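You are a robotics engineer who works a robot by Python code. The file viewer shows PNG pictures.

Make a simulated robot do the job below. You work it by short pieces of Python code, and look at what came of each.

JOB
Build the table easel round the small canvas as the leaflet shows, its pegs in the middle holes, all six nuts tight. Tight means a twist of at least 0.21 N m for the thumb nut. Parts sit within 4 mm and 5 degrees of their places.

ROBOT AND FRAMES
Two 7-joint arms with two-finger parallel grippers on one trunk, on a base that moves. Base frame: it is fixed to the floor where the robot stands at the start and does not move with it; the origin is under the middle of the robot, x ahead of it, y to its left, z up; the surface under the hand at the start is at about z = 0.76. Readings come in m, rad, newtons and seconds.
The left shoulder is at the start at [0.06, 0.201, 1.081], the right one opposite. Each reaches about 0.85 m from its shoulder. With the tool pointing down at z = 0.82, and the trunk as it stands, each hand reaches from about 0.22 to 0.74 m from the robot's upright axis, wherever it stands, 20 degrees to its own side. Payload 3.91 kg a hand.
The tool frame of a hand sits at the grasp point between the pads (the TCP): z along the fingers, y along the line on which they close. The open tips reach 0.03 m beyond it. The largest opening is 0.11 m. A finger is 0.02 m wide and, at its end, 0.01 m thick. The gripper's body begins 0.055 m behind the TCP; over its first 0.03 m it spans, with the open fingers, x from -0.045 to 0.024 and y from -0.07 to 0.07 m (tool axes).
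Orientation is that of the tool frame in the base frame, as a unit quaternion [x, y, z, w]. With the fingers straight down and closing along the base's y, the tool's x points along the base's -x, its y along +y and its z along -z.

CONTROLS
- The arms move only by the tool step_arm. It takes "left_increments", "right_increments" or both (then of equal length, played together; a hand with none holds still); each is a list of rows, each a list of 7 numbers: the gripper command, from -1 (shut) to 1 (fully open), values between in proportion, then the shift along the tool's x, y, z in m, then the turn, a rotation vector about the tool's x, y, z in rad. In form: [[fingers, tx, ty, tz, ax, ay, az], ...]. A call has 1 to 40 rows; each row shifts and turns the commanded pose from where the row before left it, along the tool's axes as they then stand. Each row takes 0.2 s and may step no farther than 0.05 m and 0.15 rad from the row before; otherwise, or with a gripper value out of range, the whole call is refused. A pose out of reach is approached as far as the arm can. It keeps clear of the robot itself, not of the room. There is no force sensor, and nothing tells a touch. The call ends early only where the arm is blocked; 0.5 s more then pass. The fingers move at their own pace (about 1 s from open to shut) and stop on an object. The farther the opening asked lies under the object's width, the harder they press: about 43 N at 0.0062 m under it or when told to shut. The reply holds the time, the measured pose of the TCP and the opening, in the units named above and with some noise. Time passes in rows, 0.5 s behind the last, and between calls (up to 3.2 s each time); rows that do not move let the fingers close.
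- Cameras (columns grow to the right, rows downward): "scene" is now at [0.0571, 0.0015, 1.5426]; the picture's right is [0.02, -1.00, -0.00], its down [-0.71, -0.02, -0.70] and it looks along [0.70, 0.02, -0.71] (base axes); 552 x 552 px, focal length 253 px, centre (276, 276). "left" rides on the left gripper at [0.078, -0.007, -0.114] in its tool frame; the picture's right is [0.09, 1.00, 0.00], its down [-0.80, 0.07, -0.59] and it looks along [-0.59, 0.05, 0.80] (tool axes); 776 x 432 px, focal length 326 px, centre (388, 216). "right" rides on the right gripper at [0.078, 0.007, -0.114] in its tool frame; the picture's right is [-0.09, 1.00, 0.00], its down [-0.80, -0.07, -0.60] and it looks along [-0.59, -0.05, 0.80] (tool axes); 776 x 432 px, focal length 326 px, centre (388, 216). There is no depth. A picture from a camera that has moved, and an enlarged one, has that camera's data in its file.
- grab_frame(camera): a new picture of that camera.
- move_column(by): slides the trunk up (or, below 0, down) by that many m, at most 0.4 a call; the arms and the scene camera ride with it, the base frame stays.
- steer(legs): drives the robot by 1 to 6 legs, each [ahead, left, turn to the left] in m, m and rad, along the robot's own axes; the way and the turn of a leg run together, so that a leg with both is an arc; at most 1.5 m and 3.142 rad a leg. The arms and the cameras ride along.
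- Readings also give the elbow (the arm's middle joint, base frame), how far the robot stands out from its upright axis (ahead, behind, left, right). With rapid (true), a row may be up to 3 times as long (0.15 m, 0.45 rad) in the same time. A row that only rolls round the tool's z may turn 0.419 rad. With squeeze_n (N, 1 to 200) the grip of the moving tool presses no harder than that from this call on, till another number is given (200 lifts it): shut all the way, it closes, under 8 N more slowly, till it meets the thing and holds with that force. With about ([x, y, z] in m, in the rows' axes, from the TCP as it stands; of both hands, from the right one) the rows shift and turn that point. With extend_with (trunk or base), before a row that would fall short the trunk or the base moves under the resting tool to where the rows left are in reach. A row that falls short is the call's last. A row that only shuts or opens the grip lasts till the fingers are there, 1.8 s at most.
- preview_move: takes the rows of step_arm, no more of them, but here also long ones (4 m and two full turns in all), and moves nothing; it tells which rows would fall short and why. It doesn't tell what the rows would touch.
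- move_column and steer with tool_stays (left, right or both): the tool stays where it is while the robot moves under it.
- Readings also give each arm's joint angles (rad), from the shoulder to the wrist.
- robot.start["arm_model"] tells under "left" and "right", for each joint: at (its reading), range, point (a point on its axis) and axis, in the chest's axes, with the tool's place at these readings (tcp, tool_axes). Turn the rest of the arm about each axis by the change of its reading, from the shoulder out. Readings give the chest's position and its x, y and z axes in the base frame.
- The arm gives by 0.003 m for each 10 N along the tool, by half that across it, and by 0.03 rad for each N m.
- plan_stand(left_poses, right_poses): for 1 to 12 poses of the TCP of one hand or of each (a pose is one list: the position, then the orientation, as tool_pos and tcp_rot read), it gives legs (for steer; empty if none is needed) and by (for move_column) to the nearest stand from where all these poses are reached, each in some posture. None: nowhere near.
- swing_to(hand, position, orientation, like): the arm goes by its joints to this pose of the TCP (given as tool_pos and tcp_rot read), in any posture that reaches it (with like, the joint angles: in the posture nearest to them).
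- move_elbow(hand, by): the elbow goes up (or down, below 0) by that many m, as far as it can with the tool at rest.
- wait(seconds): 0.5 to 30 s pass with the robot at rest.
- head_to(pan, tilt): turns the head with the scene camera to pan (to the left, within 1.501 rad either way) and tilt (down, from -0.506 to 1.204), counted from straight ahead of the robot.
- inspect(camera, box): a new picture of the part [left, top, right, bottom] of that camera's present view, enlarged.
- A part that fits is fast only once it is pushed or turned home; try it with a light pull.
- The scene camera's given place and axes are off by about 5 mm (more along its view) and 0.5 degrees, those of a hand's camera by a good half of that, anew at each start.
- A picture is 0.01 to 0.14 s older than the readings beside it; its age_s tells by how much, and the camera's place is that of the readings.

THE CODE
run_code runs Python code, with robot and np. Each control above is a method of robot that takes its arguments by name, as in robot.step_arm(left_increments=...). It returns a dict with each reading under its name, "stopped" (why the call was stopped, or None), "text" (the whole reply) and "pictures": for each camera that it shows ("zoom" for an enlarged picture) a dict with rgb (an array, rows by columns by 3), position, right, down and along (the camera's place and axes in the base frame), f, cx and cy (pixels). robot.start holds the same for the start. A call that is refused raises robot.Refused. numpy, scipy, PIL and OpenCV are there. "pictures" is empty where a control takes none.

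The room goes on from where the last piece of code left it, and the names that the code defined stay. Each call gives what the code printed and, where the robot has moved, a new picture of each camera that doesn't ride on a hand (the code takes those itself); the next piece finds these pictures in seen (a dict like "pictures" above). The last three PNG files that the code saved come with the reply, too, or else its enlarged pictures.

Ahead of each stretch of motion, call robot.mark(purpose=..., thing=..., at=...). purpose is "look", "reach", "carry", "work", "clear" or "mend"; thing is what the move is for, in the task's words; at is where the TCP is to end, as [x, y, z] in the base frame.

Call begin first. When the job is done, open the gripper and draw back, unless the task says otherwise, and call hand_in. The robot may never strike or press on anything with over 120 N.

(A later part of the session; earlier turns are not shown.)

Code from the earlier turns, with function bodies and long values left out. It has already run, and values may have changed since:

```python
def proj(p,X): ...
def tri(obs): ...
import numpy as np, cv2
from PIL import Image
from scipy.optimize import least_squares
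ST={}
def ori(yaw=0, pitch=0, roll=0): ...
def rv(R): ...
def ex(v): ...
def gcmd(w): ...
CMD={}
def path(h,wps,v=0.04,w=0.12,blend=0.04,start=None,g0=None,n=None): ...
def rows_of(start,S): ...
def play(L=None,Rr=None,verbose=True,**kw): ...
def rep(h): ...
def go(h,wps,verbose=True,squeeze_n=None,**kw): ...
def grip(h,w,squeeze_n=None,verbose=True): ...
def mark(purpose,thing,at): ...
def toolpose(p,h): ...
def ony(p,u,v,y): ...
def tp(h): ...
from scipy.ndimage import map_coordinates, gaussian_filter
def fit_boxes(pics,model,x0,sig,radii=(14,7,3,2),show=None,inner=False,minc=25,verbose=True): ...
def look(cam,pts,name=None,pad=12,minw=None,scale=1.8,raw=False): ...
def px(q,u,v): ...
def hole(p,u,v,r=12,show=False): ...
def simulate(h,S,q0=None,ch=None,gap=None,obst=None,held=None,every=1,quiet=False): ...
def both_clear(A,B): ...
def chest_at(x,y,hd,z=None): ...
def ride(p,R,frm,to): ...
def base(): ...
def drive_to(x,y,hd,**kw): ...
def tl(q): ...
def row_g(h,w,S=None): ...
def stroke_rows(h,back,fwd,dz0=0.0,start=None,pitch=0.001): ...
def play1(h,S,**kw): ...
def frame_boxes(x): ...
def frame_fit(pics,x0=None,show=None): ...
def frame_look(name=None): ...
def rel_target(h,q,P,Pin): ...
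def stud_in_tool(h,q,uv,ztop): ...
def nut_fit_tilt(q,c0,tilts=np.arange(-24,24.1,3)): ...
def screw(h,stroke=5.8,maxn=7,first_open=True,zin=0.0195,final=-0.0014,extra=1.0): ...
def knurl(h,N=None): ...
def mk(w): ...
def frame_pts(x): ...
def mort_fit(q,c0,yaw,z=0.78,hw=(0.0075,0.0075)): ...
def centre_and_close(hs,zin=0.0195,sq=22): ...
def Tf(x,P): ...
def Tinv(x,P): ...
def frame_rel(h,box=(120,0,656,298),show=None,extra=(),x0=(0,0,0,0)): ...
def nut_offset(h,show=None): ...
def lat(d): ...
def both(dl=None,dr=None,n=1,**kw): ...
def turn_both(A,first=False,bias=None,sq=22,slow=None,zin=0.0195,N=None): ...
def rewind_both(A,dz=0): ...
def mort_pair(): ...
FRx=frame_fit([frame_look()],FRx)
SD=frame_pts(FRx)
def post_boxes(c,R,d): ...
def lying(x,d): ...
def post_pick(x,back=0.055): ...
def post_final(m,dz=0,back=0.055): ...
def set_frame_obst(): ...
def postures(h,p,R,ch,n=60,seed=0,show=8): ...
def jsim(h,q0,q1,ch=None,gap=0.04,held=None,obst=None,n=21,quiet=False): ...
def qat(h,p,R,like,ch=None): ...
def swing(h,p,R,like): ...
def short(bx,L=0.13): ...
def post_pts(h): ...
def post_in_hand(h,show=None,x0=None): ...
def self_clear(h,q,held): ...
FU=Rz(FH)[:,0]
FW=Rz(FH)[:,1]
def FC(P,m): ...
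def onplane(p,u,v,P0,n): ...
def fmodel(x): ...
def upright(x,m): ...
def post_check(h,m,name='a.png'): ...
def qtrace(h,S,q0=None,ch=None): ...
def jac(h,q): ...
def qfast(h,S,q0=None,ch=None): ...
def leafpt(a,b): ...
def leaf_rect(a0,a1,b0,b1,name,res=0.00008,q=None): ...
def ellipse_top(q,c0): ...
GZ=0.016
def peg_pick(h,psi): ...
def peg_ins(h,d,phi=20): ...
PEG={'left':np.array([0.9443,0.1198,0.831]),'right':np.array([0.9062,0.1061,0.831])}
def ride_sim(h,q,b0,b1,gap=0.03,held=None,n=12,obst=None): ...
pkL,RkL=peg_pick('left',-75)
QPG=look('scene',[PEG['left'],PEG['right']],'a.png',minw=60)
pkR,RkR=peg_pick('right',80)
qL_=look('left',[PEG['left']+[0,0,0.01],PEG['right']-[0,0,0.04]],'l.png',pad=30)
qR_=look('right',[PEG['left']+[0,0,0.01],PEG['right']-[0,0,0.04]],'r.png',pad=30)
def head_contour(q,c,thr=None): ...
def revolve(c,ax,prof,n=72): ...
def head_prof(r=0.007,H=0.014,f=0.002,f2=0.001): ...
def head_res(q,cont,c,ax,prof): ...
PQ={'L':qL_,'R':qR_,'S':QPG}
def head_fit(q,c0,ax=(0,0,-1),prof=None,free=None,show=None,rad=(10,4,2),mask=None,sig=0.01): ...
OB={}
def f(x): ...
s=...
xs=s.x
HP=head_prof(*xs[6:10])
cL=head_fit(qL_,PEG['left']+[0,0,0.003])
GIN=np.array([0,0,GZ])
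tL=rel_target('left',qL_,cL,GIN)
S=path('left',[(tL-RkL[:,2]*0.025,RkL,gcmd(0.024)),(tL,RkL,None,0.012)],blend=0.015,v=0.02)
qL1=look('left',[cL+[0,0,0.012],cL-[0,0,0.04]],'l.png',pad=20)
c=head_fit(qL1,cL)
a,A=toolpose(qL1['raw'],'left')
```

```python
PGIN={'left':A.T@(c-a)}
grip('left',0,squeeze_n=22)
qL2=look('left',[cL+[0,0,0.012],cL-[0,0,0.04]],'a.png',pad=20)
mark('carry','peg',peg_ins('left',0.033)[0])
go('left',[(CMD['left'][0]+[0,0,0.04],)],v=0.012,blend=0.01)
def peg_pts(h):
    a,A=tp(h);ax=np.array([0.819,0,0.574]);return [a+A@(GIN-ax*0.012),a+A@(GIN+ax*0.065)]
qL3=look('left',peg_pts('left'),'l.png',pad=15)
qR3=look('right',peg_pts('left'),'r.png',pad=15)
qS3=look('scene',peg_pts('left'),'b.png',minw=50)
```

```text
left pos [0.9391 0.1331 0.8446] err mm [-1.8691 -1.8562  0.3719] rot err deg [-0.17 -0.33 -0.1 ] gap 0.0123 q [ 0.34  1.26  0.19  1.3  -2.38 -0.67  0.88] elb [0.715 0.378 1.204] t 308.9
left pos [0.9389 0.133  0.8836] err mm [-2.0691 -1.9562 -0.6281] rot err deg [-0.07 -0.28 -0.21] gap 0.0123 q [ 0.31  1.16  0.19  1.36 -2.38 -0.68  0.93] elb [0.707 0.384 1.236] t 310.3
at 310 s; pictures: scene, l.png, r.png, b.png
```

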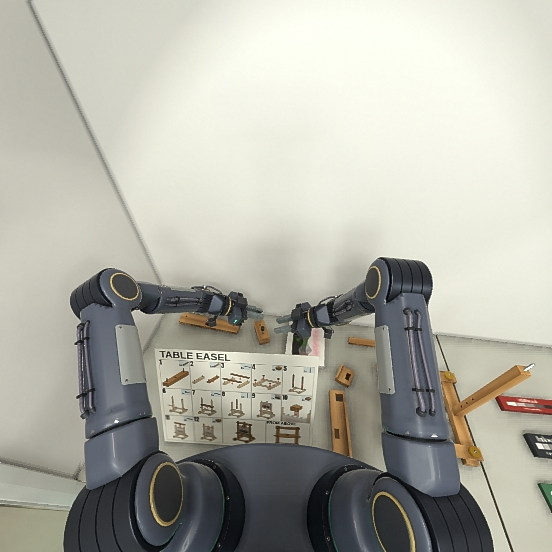

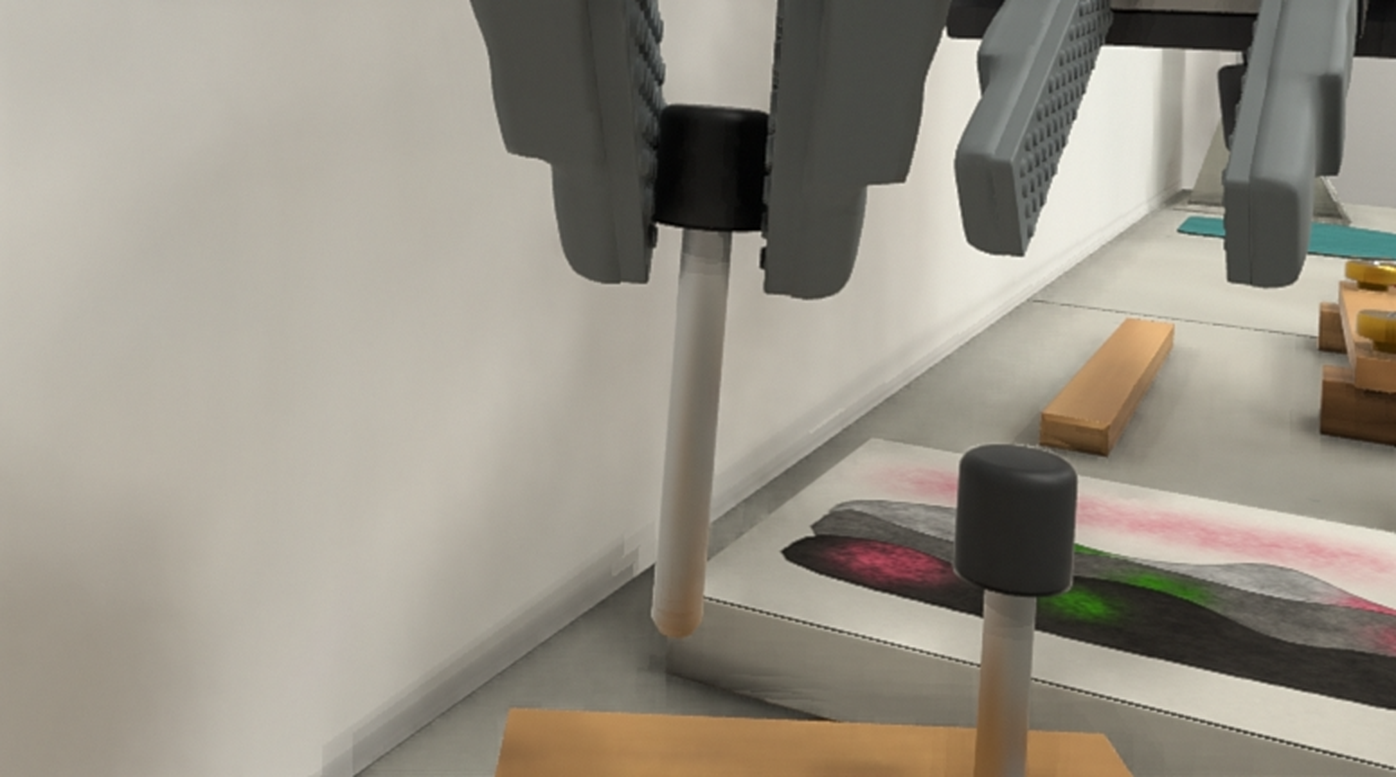

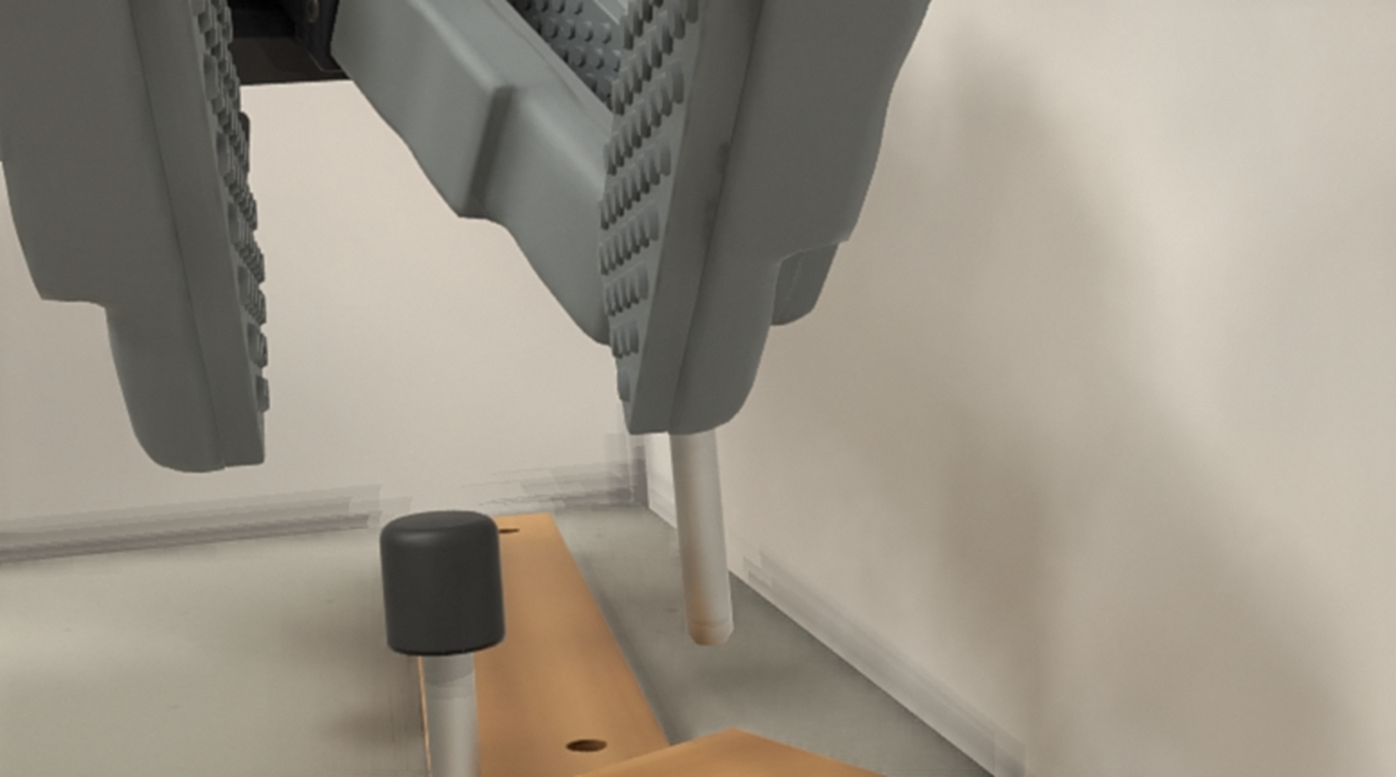

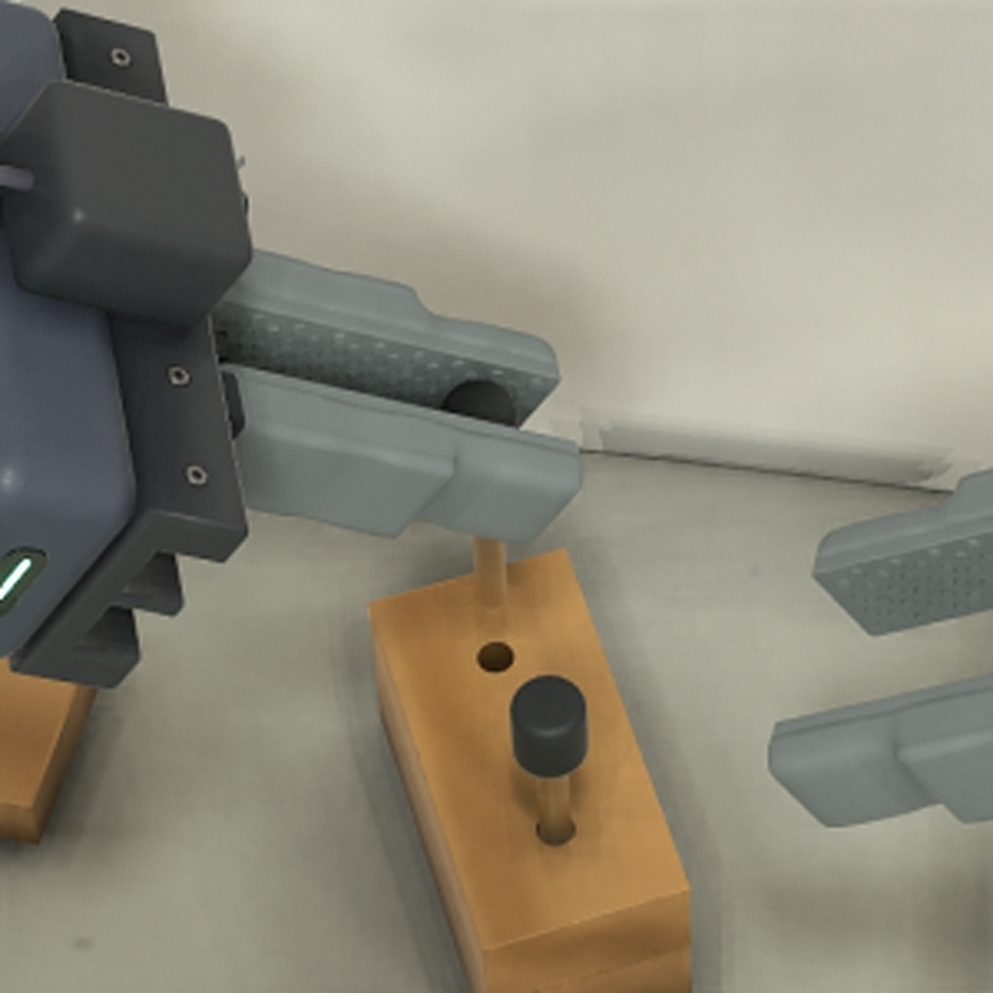

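```python
t=tl(qL3);print('head top/bottom, tip in tool',[ony(*px(t,*uv),0).round(4) for uv in((714,106),(707,230),(676,638))])
cR=head_fit(qR3,PEG['right']+[0,0,0.003]);print(cR,head_fit.res,head_fit.n)
tR=rel_target('right',qR3,cR,GIN)
SR=path('right',[(tR-RkR[:,2]*0.025,RkR,gcmd(0.024)),(tR,RkR,None,0.012)],blend=0.015,v=0.02)
SL=path('left',[((0.925,0.18,0.96),ori(-72,55))],v=0.03,n=len(SR)-1)
simulate('left',SL);A_l=simulate.pts;simulate('right',SR);print(both_clear(A_l,simulate.pts))
mark('reach','peg',tR)
play(SL,SR)
qR1=look('right',[cR+[0,0,0.012],cR-[0,0,0.04]],'r.png',pad=20)
c=head_fit(qR1,cR);a,A=toolpose(qR1['raw'],'right');print(c,head_fit.res,head_fit.n,'in tool',(A.T@(c-a)).round(4))
```

```text
head top/bottom, tip in tool [array([-0.001 ,  0.    ,  0.0055]), array([0.0082, 0.    , 0.0175]), array([ 0.0479, -0.    ,  0.0381])]
[0.9059 0.1065 0.8332] 0.08082852734789725 72
left n 6 ik err 0.0 q end [ 0.35  0.93  0.17  1.5  -2.38 -0.74  1.  ] min margin [1.91 0.91 2.38 1.15 0.48 1.27 2.  ] elb [0.666 0.403 1.303] | near: {'hand-pegs': (25, 0)}
right n 7 ik err 0.0 q end [-0.17  1.35 -0.2   1.36 -1.73 -0.77  0.63] min margin [2.08 0.71 2.31 1.16 1.08 1.16 2.37] elb [ 0.735 -0.129  1.234] | near: {'hand-pegs': (-21, 6)}
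(54, 0)
left pos [0.9226 0.1773 0.9607] err mm [-2.4 -2.7  0.7] rot err deg [ 0.04 -0.25 -0.34] gap 0.0123 q [ 0.34  0.91  0.17  1.52 -2.37 -0.74  0.99] elb [0.662 0.404 1.302] t 311.9
right pos [0.9045 0.0934 0.8425] err mm [-0.2052 -0.4854 -0.7449] rot err deg [-0.28 -0.1   0.06] gap 0.0241 q [-0.18  1.34 -0.21  1.36 -1.73 -0.77  0.63] elb [ 0.734 -0.13   1.234] t 311.9
[0.9063 0.1065 0.8343] 0.22214866744985784 80 in tool [-0.0007  0.0007  0.0161]
at 312 s; pictures: scene, r.png
```

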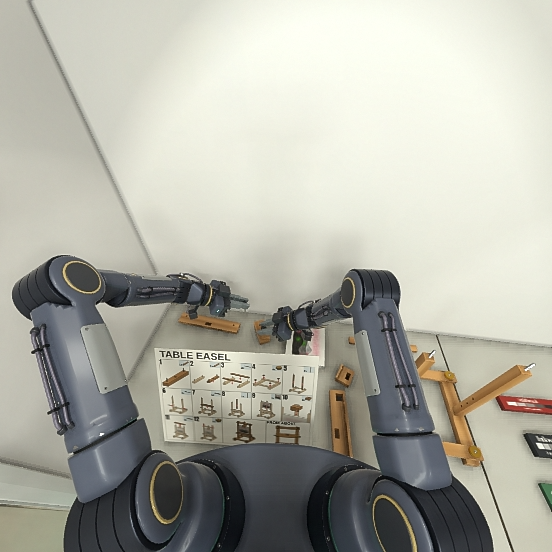

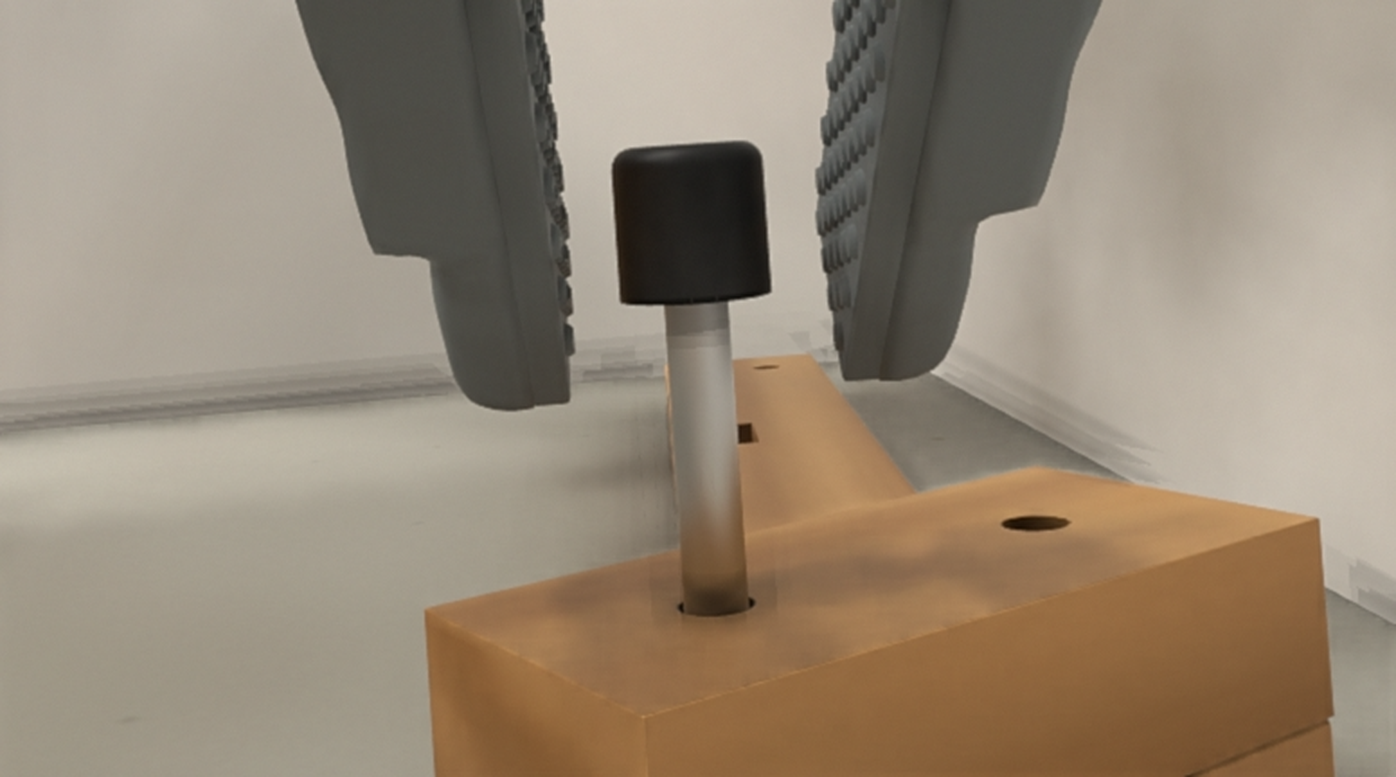

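```python
PGIN['right']=A.T@(c-a)
grip('right',0,squeeze_n=22)
mark('carry','peg',peg_ins('right',0.033)[0])
go('right',[(CMD['right'][0]+[0,0,0.04],)],v=0.012,blend=0.01)
qR3=look('right',peg_pts('right'),'r.png',pad=15)
qS4=look('scene',peg_pts('right')+peg_pts('left'),'b.png',minw=50)
PEGP=[(*(GIN+np.array([0.819,0,0.574])*s),0.004) for s in np.linspace(0,0.055,6)]
b0=base();ST3=(0.11,-0.30,-8);ch3=chest_at(*ST3)
for phi in(20,):
    PRE={h:peg_ins(h,0.075,phi) for h in('left','right')};QQ={};PTS={}
    for h in('left','right'):
        p,R=PRE[h];top=(p+[-0.03,0,0.30],R);u=ride(*top,ST3,b0);print(h,u[0])
        S=path(h,[(CMD[h][0]*[1,1,0]+[-0.01,0,1.05],),u]);q=simulate(h,S,held=PEGP,gap=0.013);PTS[h]=simulate.pts
        ride_sim(h,q,b0,ST3,gap=0.013,held=PEGP,n=20)
        S=path(h,[(p,R),peg_ins(h,0.033,phi)],start=top);q=simulate(h,S,q,ch3,held=PEGP,gap=0.026)
    print(both_clear(PTS['left'],PTS['right']))
```

```text
right pos [0.9047 0.0934 0.8424] err mm [-0.0052 -0.4854 -0.8449] rot err deg [0.04 0.16 0.03] gap 0.0124 q [-0.18  1.34 -0.21  1.36 -1.73 -0.78  0.64] elb [ 0.734 -0.127  1.233] t 313.2
right pos [0.9047 0.0935 0.8841] err mm [-0.0052 -0.3854  0.8551] rot err deg [-0.11  0.17  0.02] gap 0.0123 q [-0.22  1.24 -0.22  1.43 -1.75 -0.78  0.69] elb [ 0.718 -0.13   1.267] t 314.5
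left [0.8768 0.2091 1.1625]
left n 22 ik err 0.0 q end [ 0.39  0.29  0.28  2.09 -1.24 -0.54  2.25] min margin [1.83 1.17 2.28 0.56 0.47 1.16 0.75] elb [0.499 0.393 1.432] | near: {}
left ride near: {}
left n 11 ik err 0.0 q end [ 0.41  1.23  0.1   1.79 -0.91 -0.94  1.5 ] min margin [1.79 0.83 2.29 0.56 1.66 1.07 0.81] elb [0.507 0.007 1.204] | near: {'hand-leaflet': (44, 7), 'hand-shelf': (39, 9), 'hand-postL': (8, 10), 'held-postL': (-15, 10)}
right [ 0.8814 -0.1599  1.1625]
right n 25 ik err 0.0 q end [-0.07  0.31 -0.41  2.01 -1.43 -0.81  2.48] min margin [1.87 0.84 2.16 0.64 0.96 0.99 0.52] elb [ 0.511 -0.259  1.446] | near: {'hand-pegs': (30, 0), 'held-pegs': (-15, 0)}
right ride near: {'hand-postR': (27, np.float64(0.68)), 'hand-postL': (37, np.float64(0.37))}
right n 11 ik err 0.0 q end [ 0.18  1.23 -0.28  1.74 -0.94 -1.17  1.81] min margin [2.04 0.83 2.16 0.63 1.46 0.82 0.56] elb [ 0.437 -0.642  1.23 ] | near: {'hand-postR': (8, 10), 'held-postR': (-15, 10)}
(42, 3)
at 315 s; pictures: scene, r.png, b.png
```

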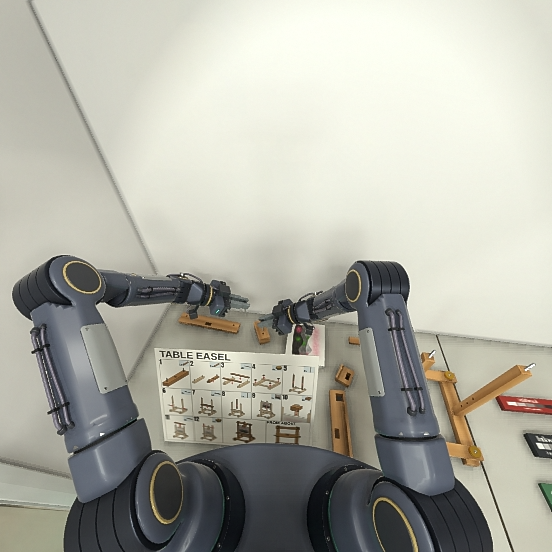

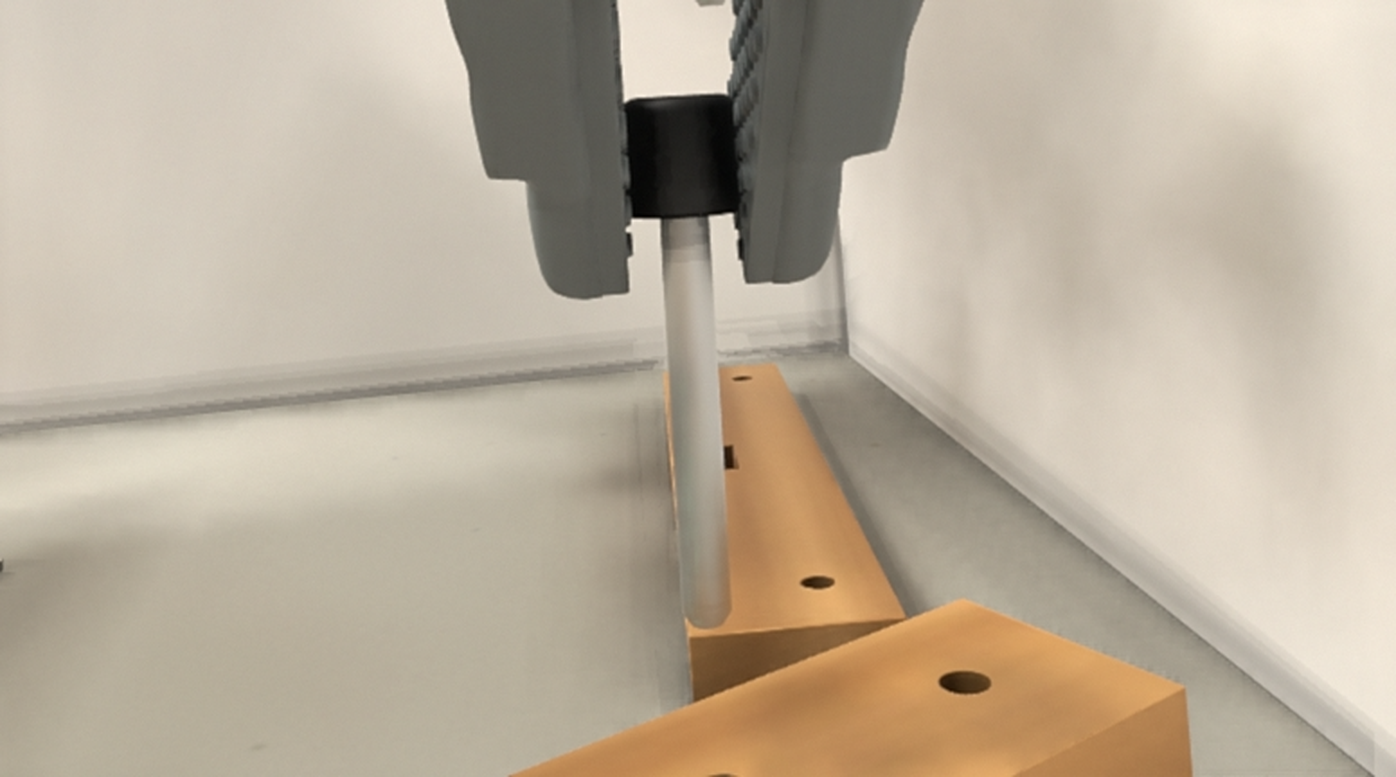

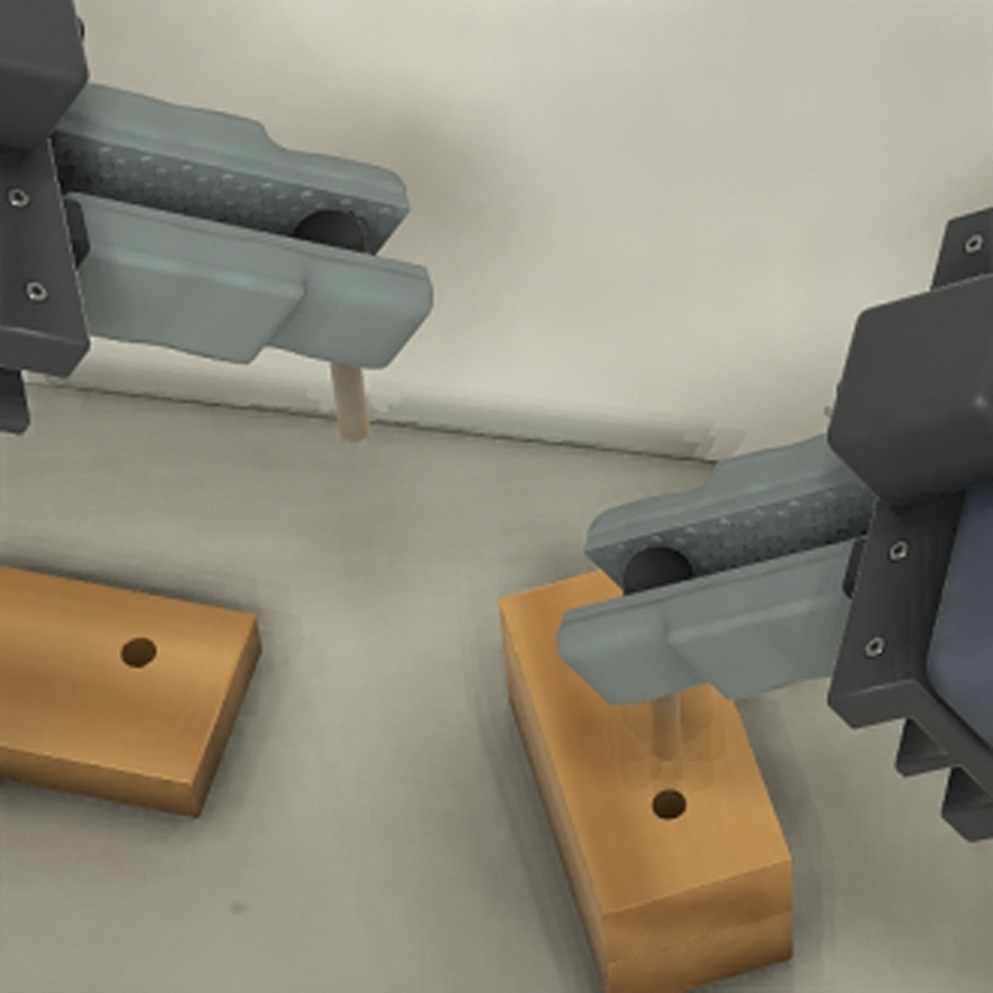

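```python
SS={};PTS={};TOP={}
for h in('left','right'):
    p,R=PRE[h];top=(p+[-0.03,0,0.322],R);TOP[h]=top;u=ride(*top,ST3,b0);p0,R0=CMD[h]
    S=path(h,[(p0*[1,1,0]+[-0.01,0.01 if h=='left' else -0.03,1.04],R0@ex(0.2*rv(R0.T@u[1]))),u],w=0.14,n=19);q=simulate(h,S,held=PEGP,gap=0.013);PTS[h]=simulate.pts;SS[h]=S
    print(np.abs(np.array(rows_of(CMD[h],S))[:,1:4]).max().round(3),np.linalg.norm(np.array(rows_of(CMD[h],S))[:,4:],axis=1).max().round(3))
    ride_sim(h,q,b0,ST3,gap=0.013,held=PEGP,n=20)
print(both_clear(PTS['left'],PTS['right']))
play(SS['left'],SS['right'])
for h in('left','right'): ride_sim(h,ST[h+'_joint angles'],b0,ST3,gap=0.013,held=PEGP,n=20)
```

```text
left n 19 ik err 0.0 q end [ 0.41  0.24  0.32  2.07 -1.32 -0.5   2.37] min margin [1.8  1.15 2.24 0.58 0.5  1.18 0.63] elb [0.484 0.39  1.438] | near: {}
0.017 0.126
left ride near: {}
right n 19 ik err 0.0 q end [-0.04  0.25 -0.33  1.99 -1.5  -0.76  2.57] min margin [2.02 0.84 2.24 0.66 1.11 1.04 0.43] elb [ 0.493 -0.265  1.45 ] | near: {'hand-pegs': (29, 0), 'held-pegs': (-15, 0)}
0.028 0.136
right ride near: {'hand-postR': (47, np.float64(0.68))}
(49, 0)
left pos [0.8761 0.2058 1.1842] err mm [-0.7272 -3.2979 -0.2827] rot err deg [ 0.1  -0.44 -0.19] gap 0.0123 q [ 0.43  0.24  0.35  2.08 -1.31 -0.51  2.34] elb [0.483 0.389 1.438] t 319.0
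right pos [ 0.8801 -0.1597  1.184 ] err mm [-1.3159  0.2025 -0.4827] rot err deg [-0.03  0.08 -0.25] gap 0.0123 q [-0.02  0.24 -0.31  2.   -1.5  -0.75  2.56] elb [ 0.491 -0.27   1.453] t 319.0
left ride near: {}
right ride near: {'hand-postR': (50, np.float64(0.63))}
at 319 s; pictures: scene
```

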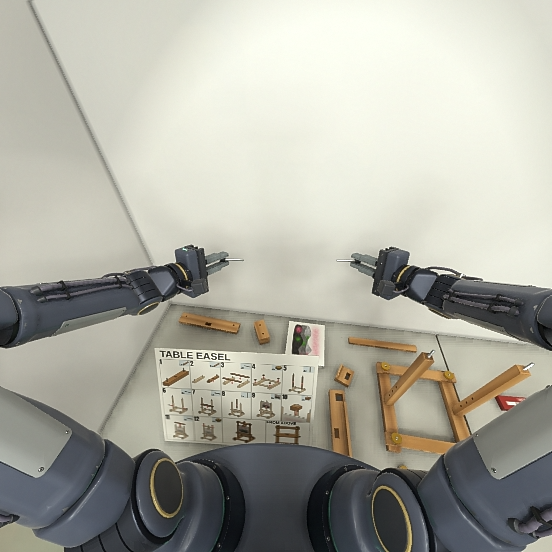

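```python
PV={}
for h in('left','right'):
    PV[h]=(look(h,peg_pts(h),h[0]+'.png',pad=15),look('scene',peg_pts(h),None,minw=50))
Image.fromarray(np.hstack([np.asarray(PV[h][1]['rgb']).astype(np.uint8) for h in PV])).resize((1656,828)).save('b.png')
drive_to(*ST3)
rep('left');rep('right')
```

```text
base [0.108, -0.3032, -0.14] None [0.567, 0.287, 0.415, 0.386]
left pos [ 0.6561 -0.2119  1.1848] err mm [-0.1178  0.1225 -0.5185] rot err deg [0.01 0.05 0.03] gap 0.0123 q [ 0.43  0.24  0.35  2.08 -1.31 -0.51  2.34] elb [0.29  0.022 1.44 ] t 321.7
right pos [ 0.6119 -0.5758  1.185 ] err mm [ 0.3186 -1.0073  1.0871] rot err deg [-0.02  0.03  0.02] gap 0.0123 q [-0.02  0.25 -0.3   2.   -1.5  -0.75  2.56] elb [ 0.213 -0.631  1.451] t 321.7
at 322 s; pictures: scene, l.png, r.png, b.png
```

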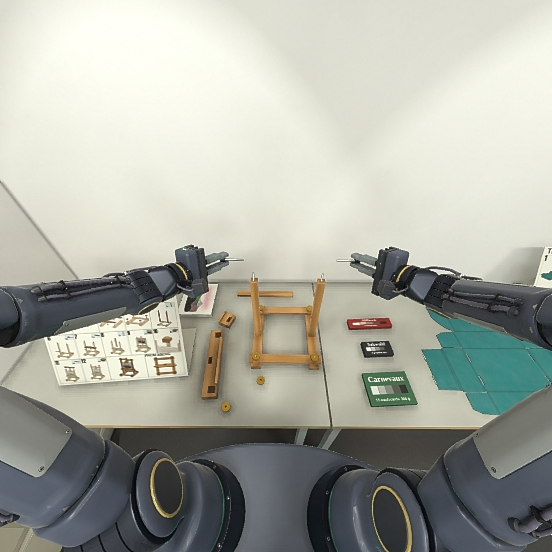

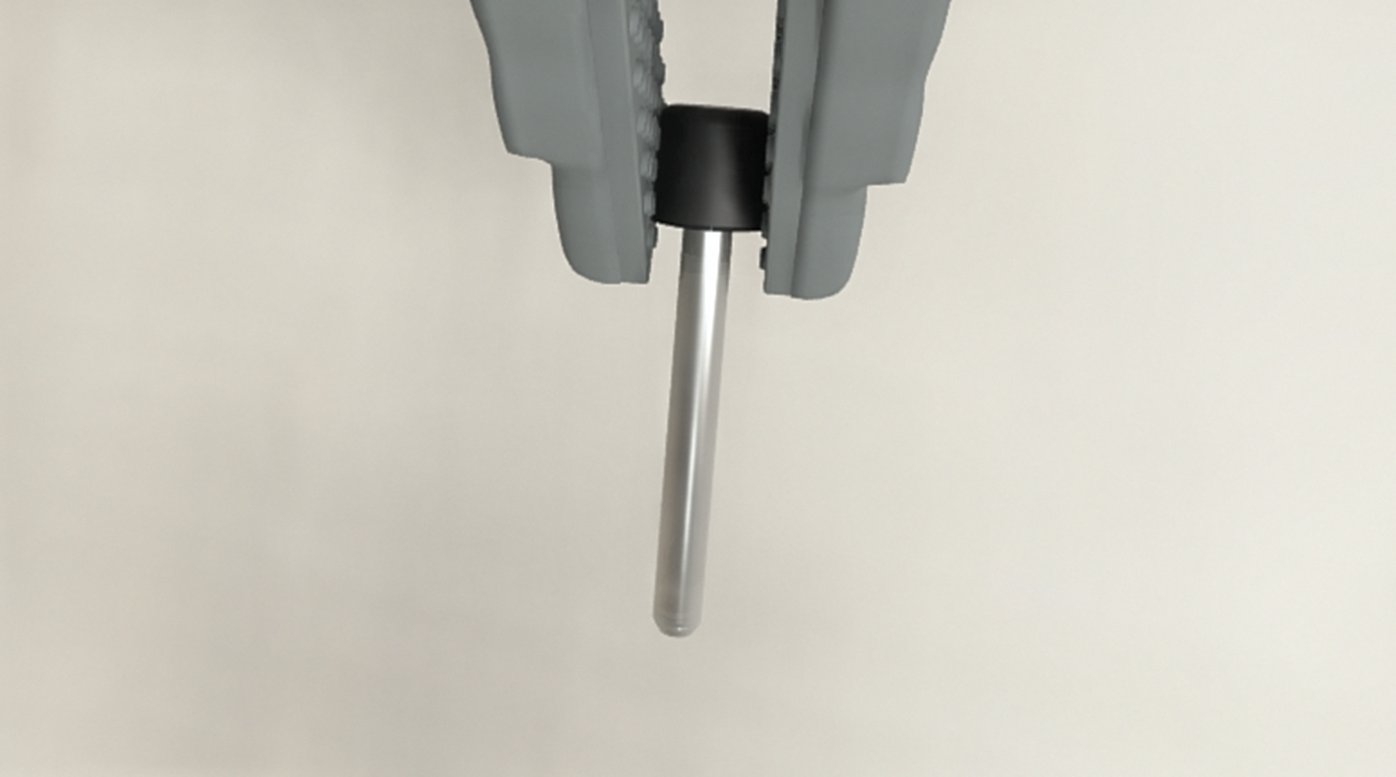

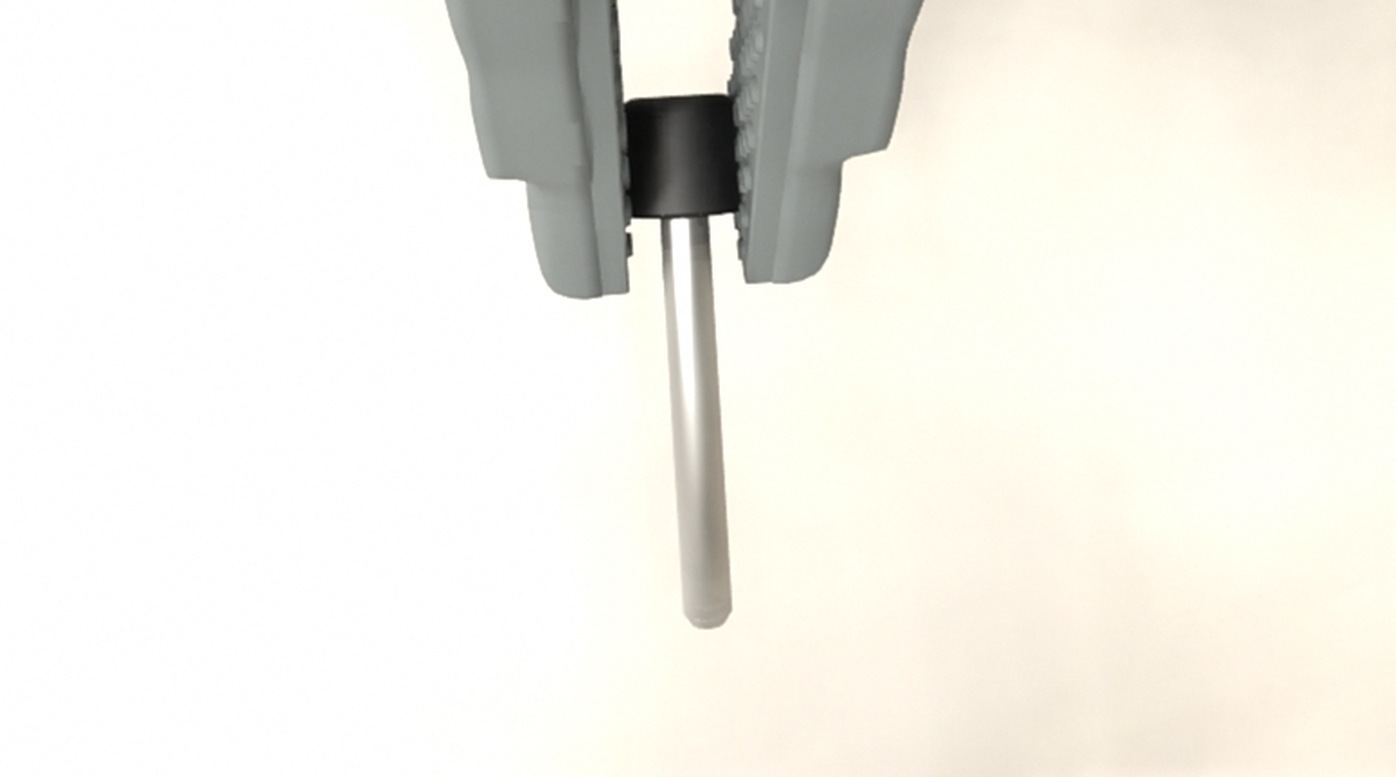

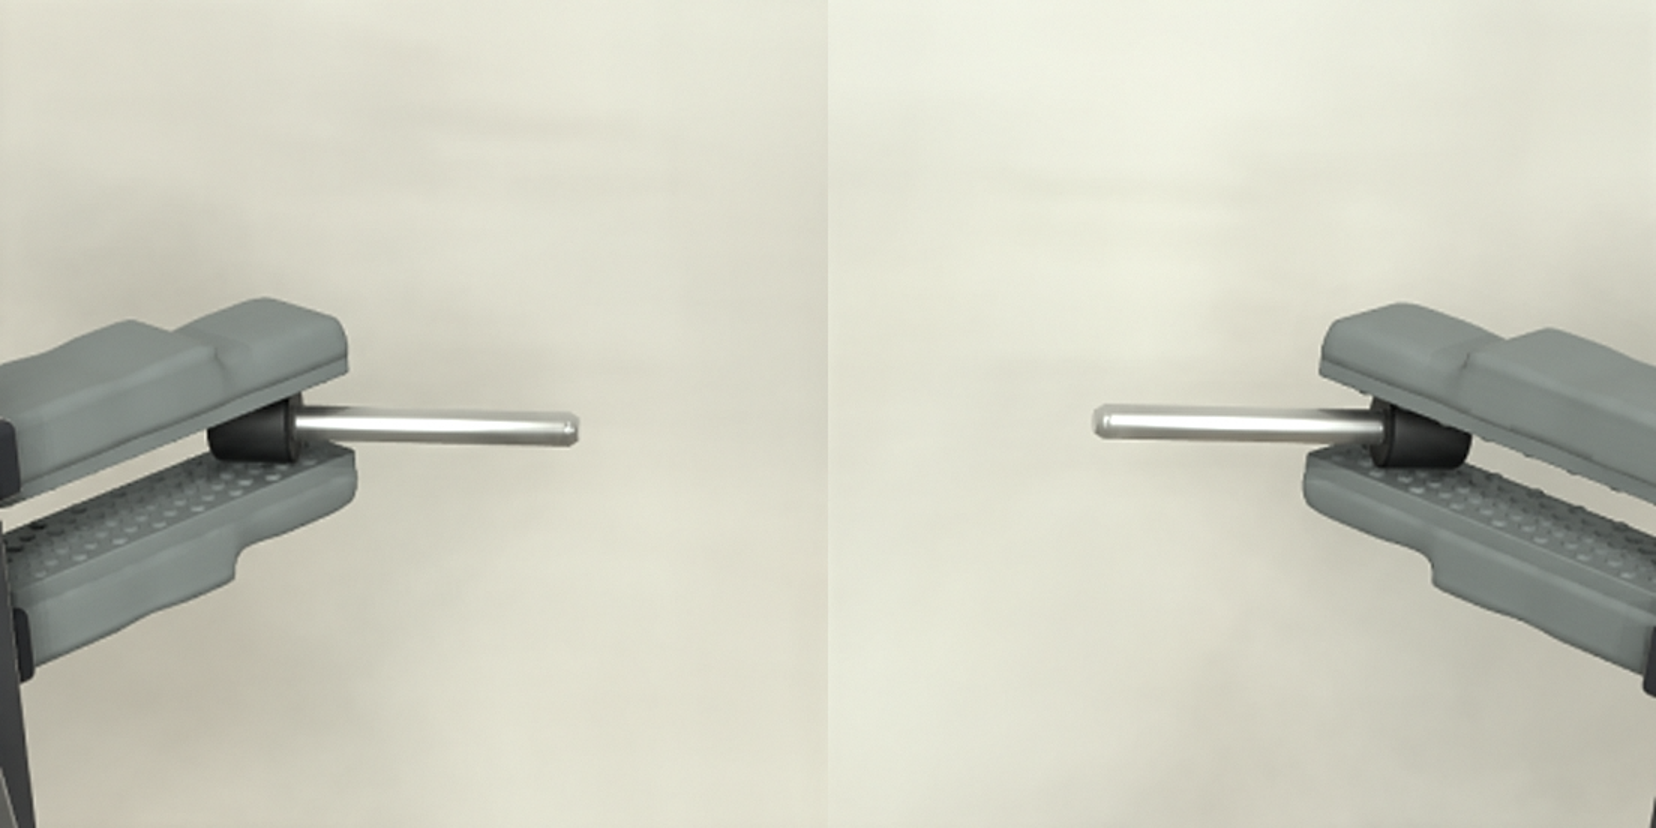

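```python
AXP=np.array([np.sin(np.radians(55)),0,np.cos(np.radians(55))]);NP=np.array([-AXP[2],0,AXP[0]])
PT={}
for h,uv0,uv1 in(('left',(707,230),(675.5,637)),('right',(686,217),(708,629))):
    t=tl(PV[h][0]);P0=PGIN[h]
    a0=onplane(*px(t,*uv0),P0,NP);a1=onplane(*px(t,*uv1),P0,NP);print(h,'head base',a0.round(4),'tip',a1.round(4),'len from head centre',round((a1-P0)@AXP,4));PT[h]=a1
xf=frame_fit([look('scene',[SD[k]+[0,0,0.78] for k in SD],None,pad=10)]);print((xf-FRx).round(4))
QP={};PX={}
for m in('ML','MR'):
    q=look('scene',[SD[m]+[0,0,0.76],SD[m]+[0,0,1.11]],None,pad=8);QP[m]=q
    x=fit_boxes([q],lambda x:upright(x,m)[:1],[0,0,0,0,0,0],[0.001,0.001,0.0002,1,1,0.5],radii=(7,3,2),inner=False);print(m,x[:3]*1000,x[3:]);PX[m]=x
    qh=look('scene',[SD[m]+[0,0,0.858]],('a' if m=='ML' else 'b')+'.png',minw=50);sg=-1 if m=='ML' else 1
    for z in(0.048,0.078,0.108):
        P=np.r_[SD[m][:2],0.78+z]+FW*0.011*sg;uv=proj(qh,P)
        try: c_=hole(qh,*uv,r=12);print('  ',z,FC(onplane(qh,*c_,P,FU),m))
        except Exception as e: print(e)
```

```text
left head base [0.0063 0.0002 0.0211] tip [0.0456 0.0005 0.0486] len from head centre 0.0556
right head base [ 0.0052 -0.0001  0.0202] tip [0.0447 0.0007 0.0478] len from head centre 0.0554
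fit n [566] med px [0.3]
right foot [ 0.7128 -0.4194] -7.24
left foot [ 0.7156 -0.218 ] -7.09
rear rail [ 0.8187 -0.3173] 83.2
front rail [ 0.6096 -0.3171] 82.88
[ 0.0009 -0.     -0.0672  0.0008  0.0007  0.3959  0.0012  0.0041  0.1339  0.0009  0.0002  0.0685]
fit n [80] med px [0.04]
ML [0.0087 0.1126 0.0006] [ 0.171  -0.0334 -0.0082]
   0.048 [  0.   -10.99  51.52]
   0.078 [ -0.   -10.97  80.39]
attempt to get argmax of an empty sequence
fit n [96] med px [0.06]
MR [ 0.0759  0.1692 -0.0006] [ 0.1755 -0.0128 -0.4998]
   0.048 [ 0.   11.05 49.51]
   0.078 [ 0.   10.62 75.32]
attempt to get argmax of an empty sequence
at 322 s; pictures: a.png, b.png
```

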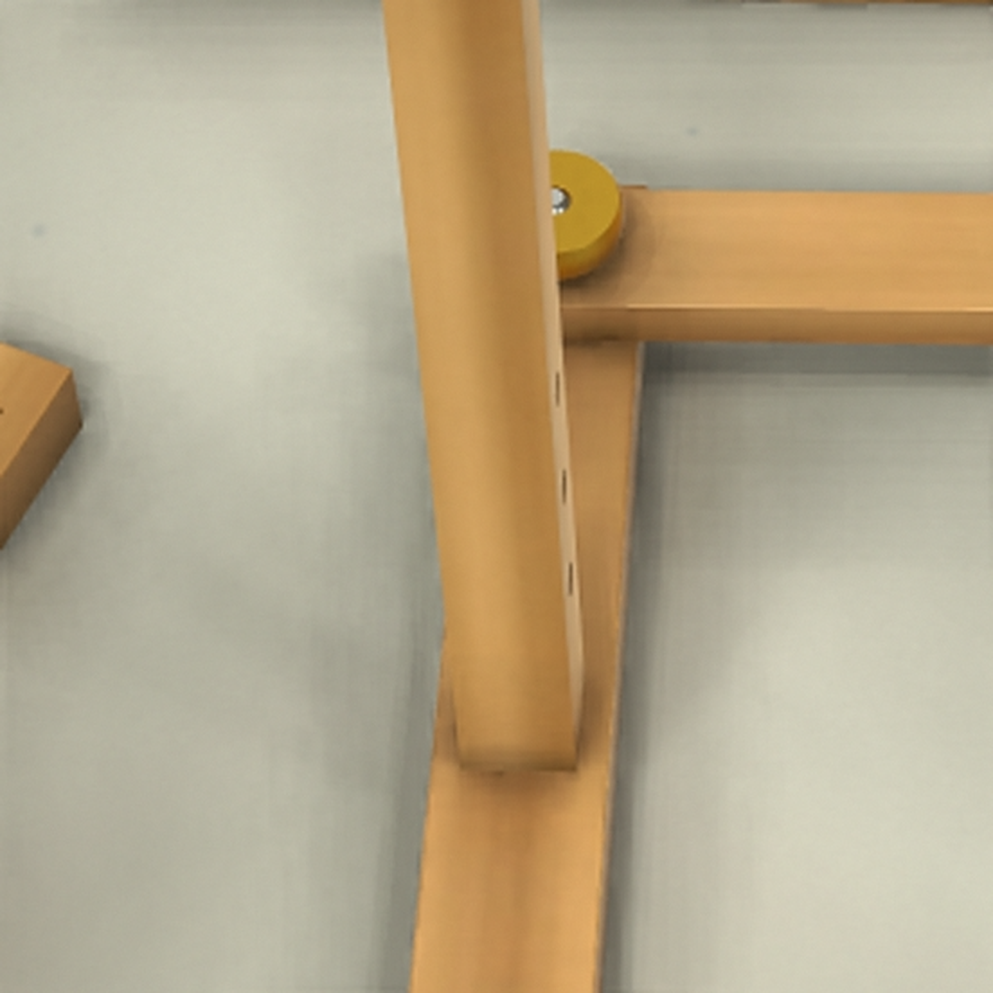

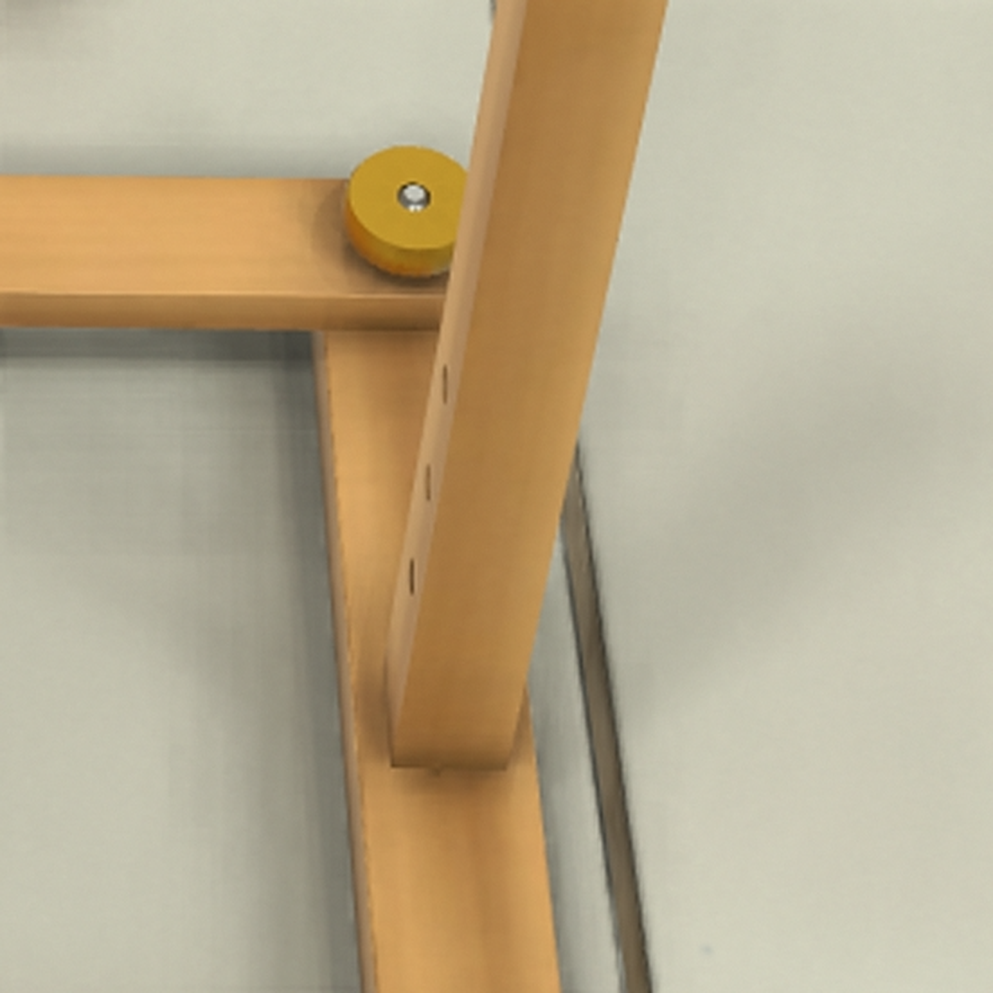

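```python
SS={};PTS={}
for h in('left','right'):
    p1,R=peg_ins(h,0.085);p2,_=peg_ins(h,0.073);o=FU*0.0015
    S=path(h,[(p1+o+[0,0,0.03],R),(p2+o,R,None,0.015)],v=0.04);simulate(h,S,held=PEGP,gap=0.013);SS[h]=S;PTS[h]=simulate.pts
print(both_clear(PTS['left'],PTS['right']))
play(SS['left'],SS['right'])
MM={'left':'ML','right':'MR'};SG={'left':1,'right':-1}
def hole_pt(h): return np.r_[SD[MM[h]][:2],0.858]+SG[h]*FW*0.011
QH={}
for h in SS: QH[h]=look(h,[hole_pt(h)+[0,0,0.036],hole_pt(h)-[0,0,0.036],hole_pt(h)-SG[h]*FW*0.025],h[0]+'.png',pad=5)
QS={h:look('scene',[hole_pt(h)],None,minw=50) for h in SS}
Image.fromarray(np.hstack([np.asarray(QS[h]['rgb']).astype(np.uint8) for h in QS])).resize((1656,828),Image.BICUBIC).save('b.png')
```

```text
left n 12 ik err 0.0 q end [ 0.51  1.19  0.11  1.77 -1.05 -0.92  1.57] min margin [1.74 0.87 2.23 0.56 1.59 1.09 0.71] elb [0.497 0.038 1.206] | near: {'arm-leaflet': (40, 11), 'hand-leaflet': (31, 10), 'hand-shelf': (33, 11), 'held-postL': (3, 11)}
right n 12 ik err 0.0 q end [ 0.3   1.19 -0.26  1.71 -1.06 -1.16  1.84] min margin [1.96 0.87 2.25 0.64 1.39 0.85 0.48] elb [ 0.424 -0.676  1.229] | near: {'held-postR': (3, 11)}
(229, 11)
left pos [ 0.6844 -0.2147  0.8614] err mm [-1.2337 -0.4415 -1.0827] rot err deg [0.25 0.27 0.  ] gap 0.0123 q [ 0.52  1.19  0.12  1.78 -1.05 -0.91  1.56] elb [0.494 0.037 1.207] t 325.1
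right pos [ 0.6392 -0.5772  0.8637] err mm [-0.4937 -0.815   1.2173] rot err deg [-0.24  0.11  0.21] gap 0.0123 q [ 0.3   1.18 -0.26  1.72 -1.07 -1.16  1.84] elb [ 0.421 -0.678  1.229] t 325.1
at 325 s; pictures: scene, l.png, r.png, b.png
```

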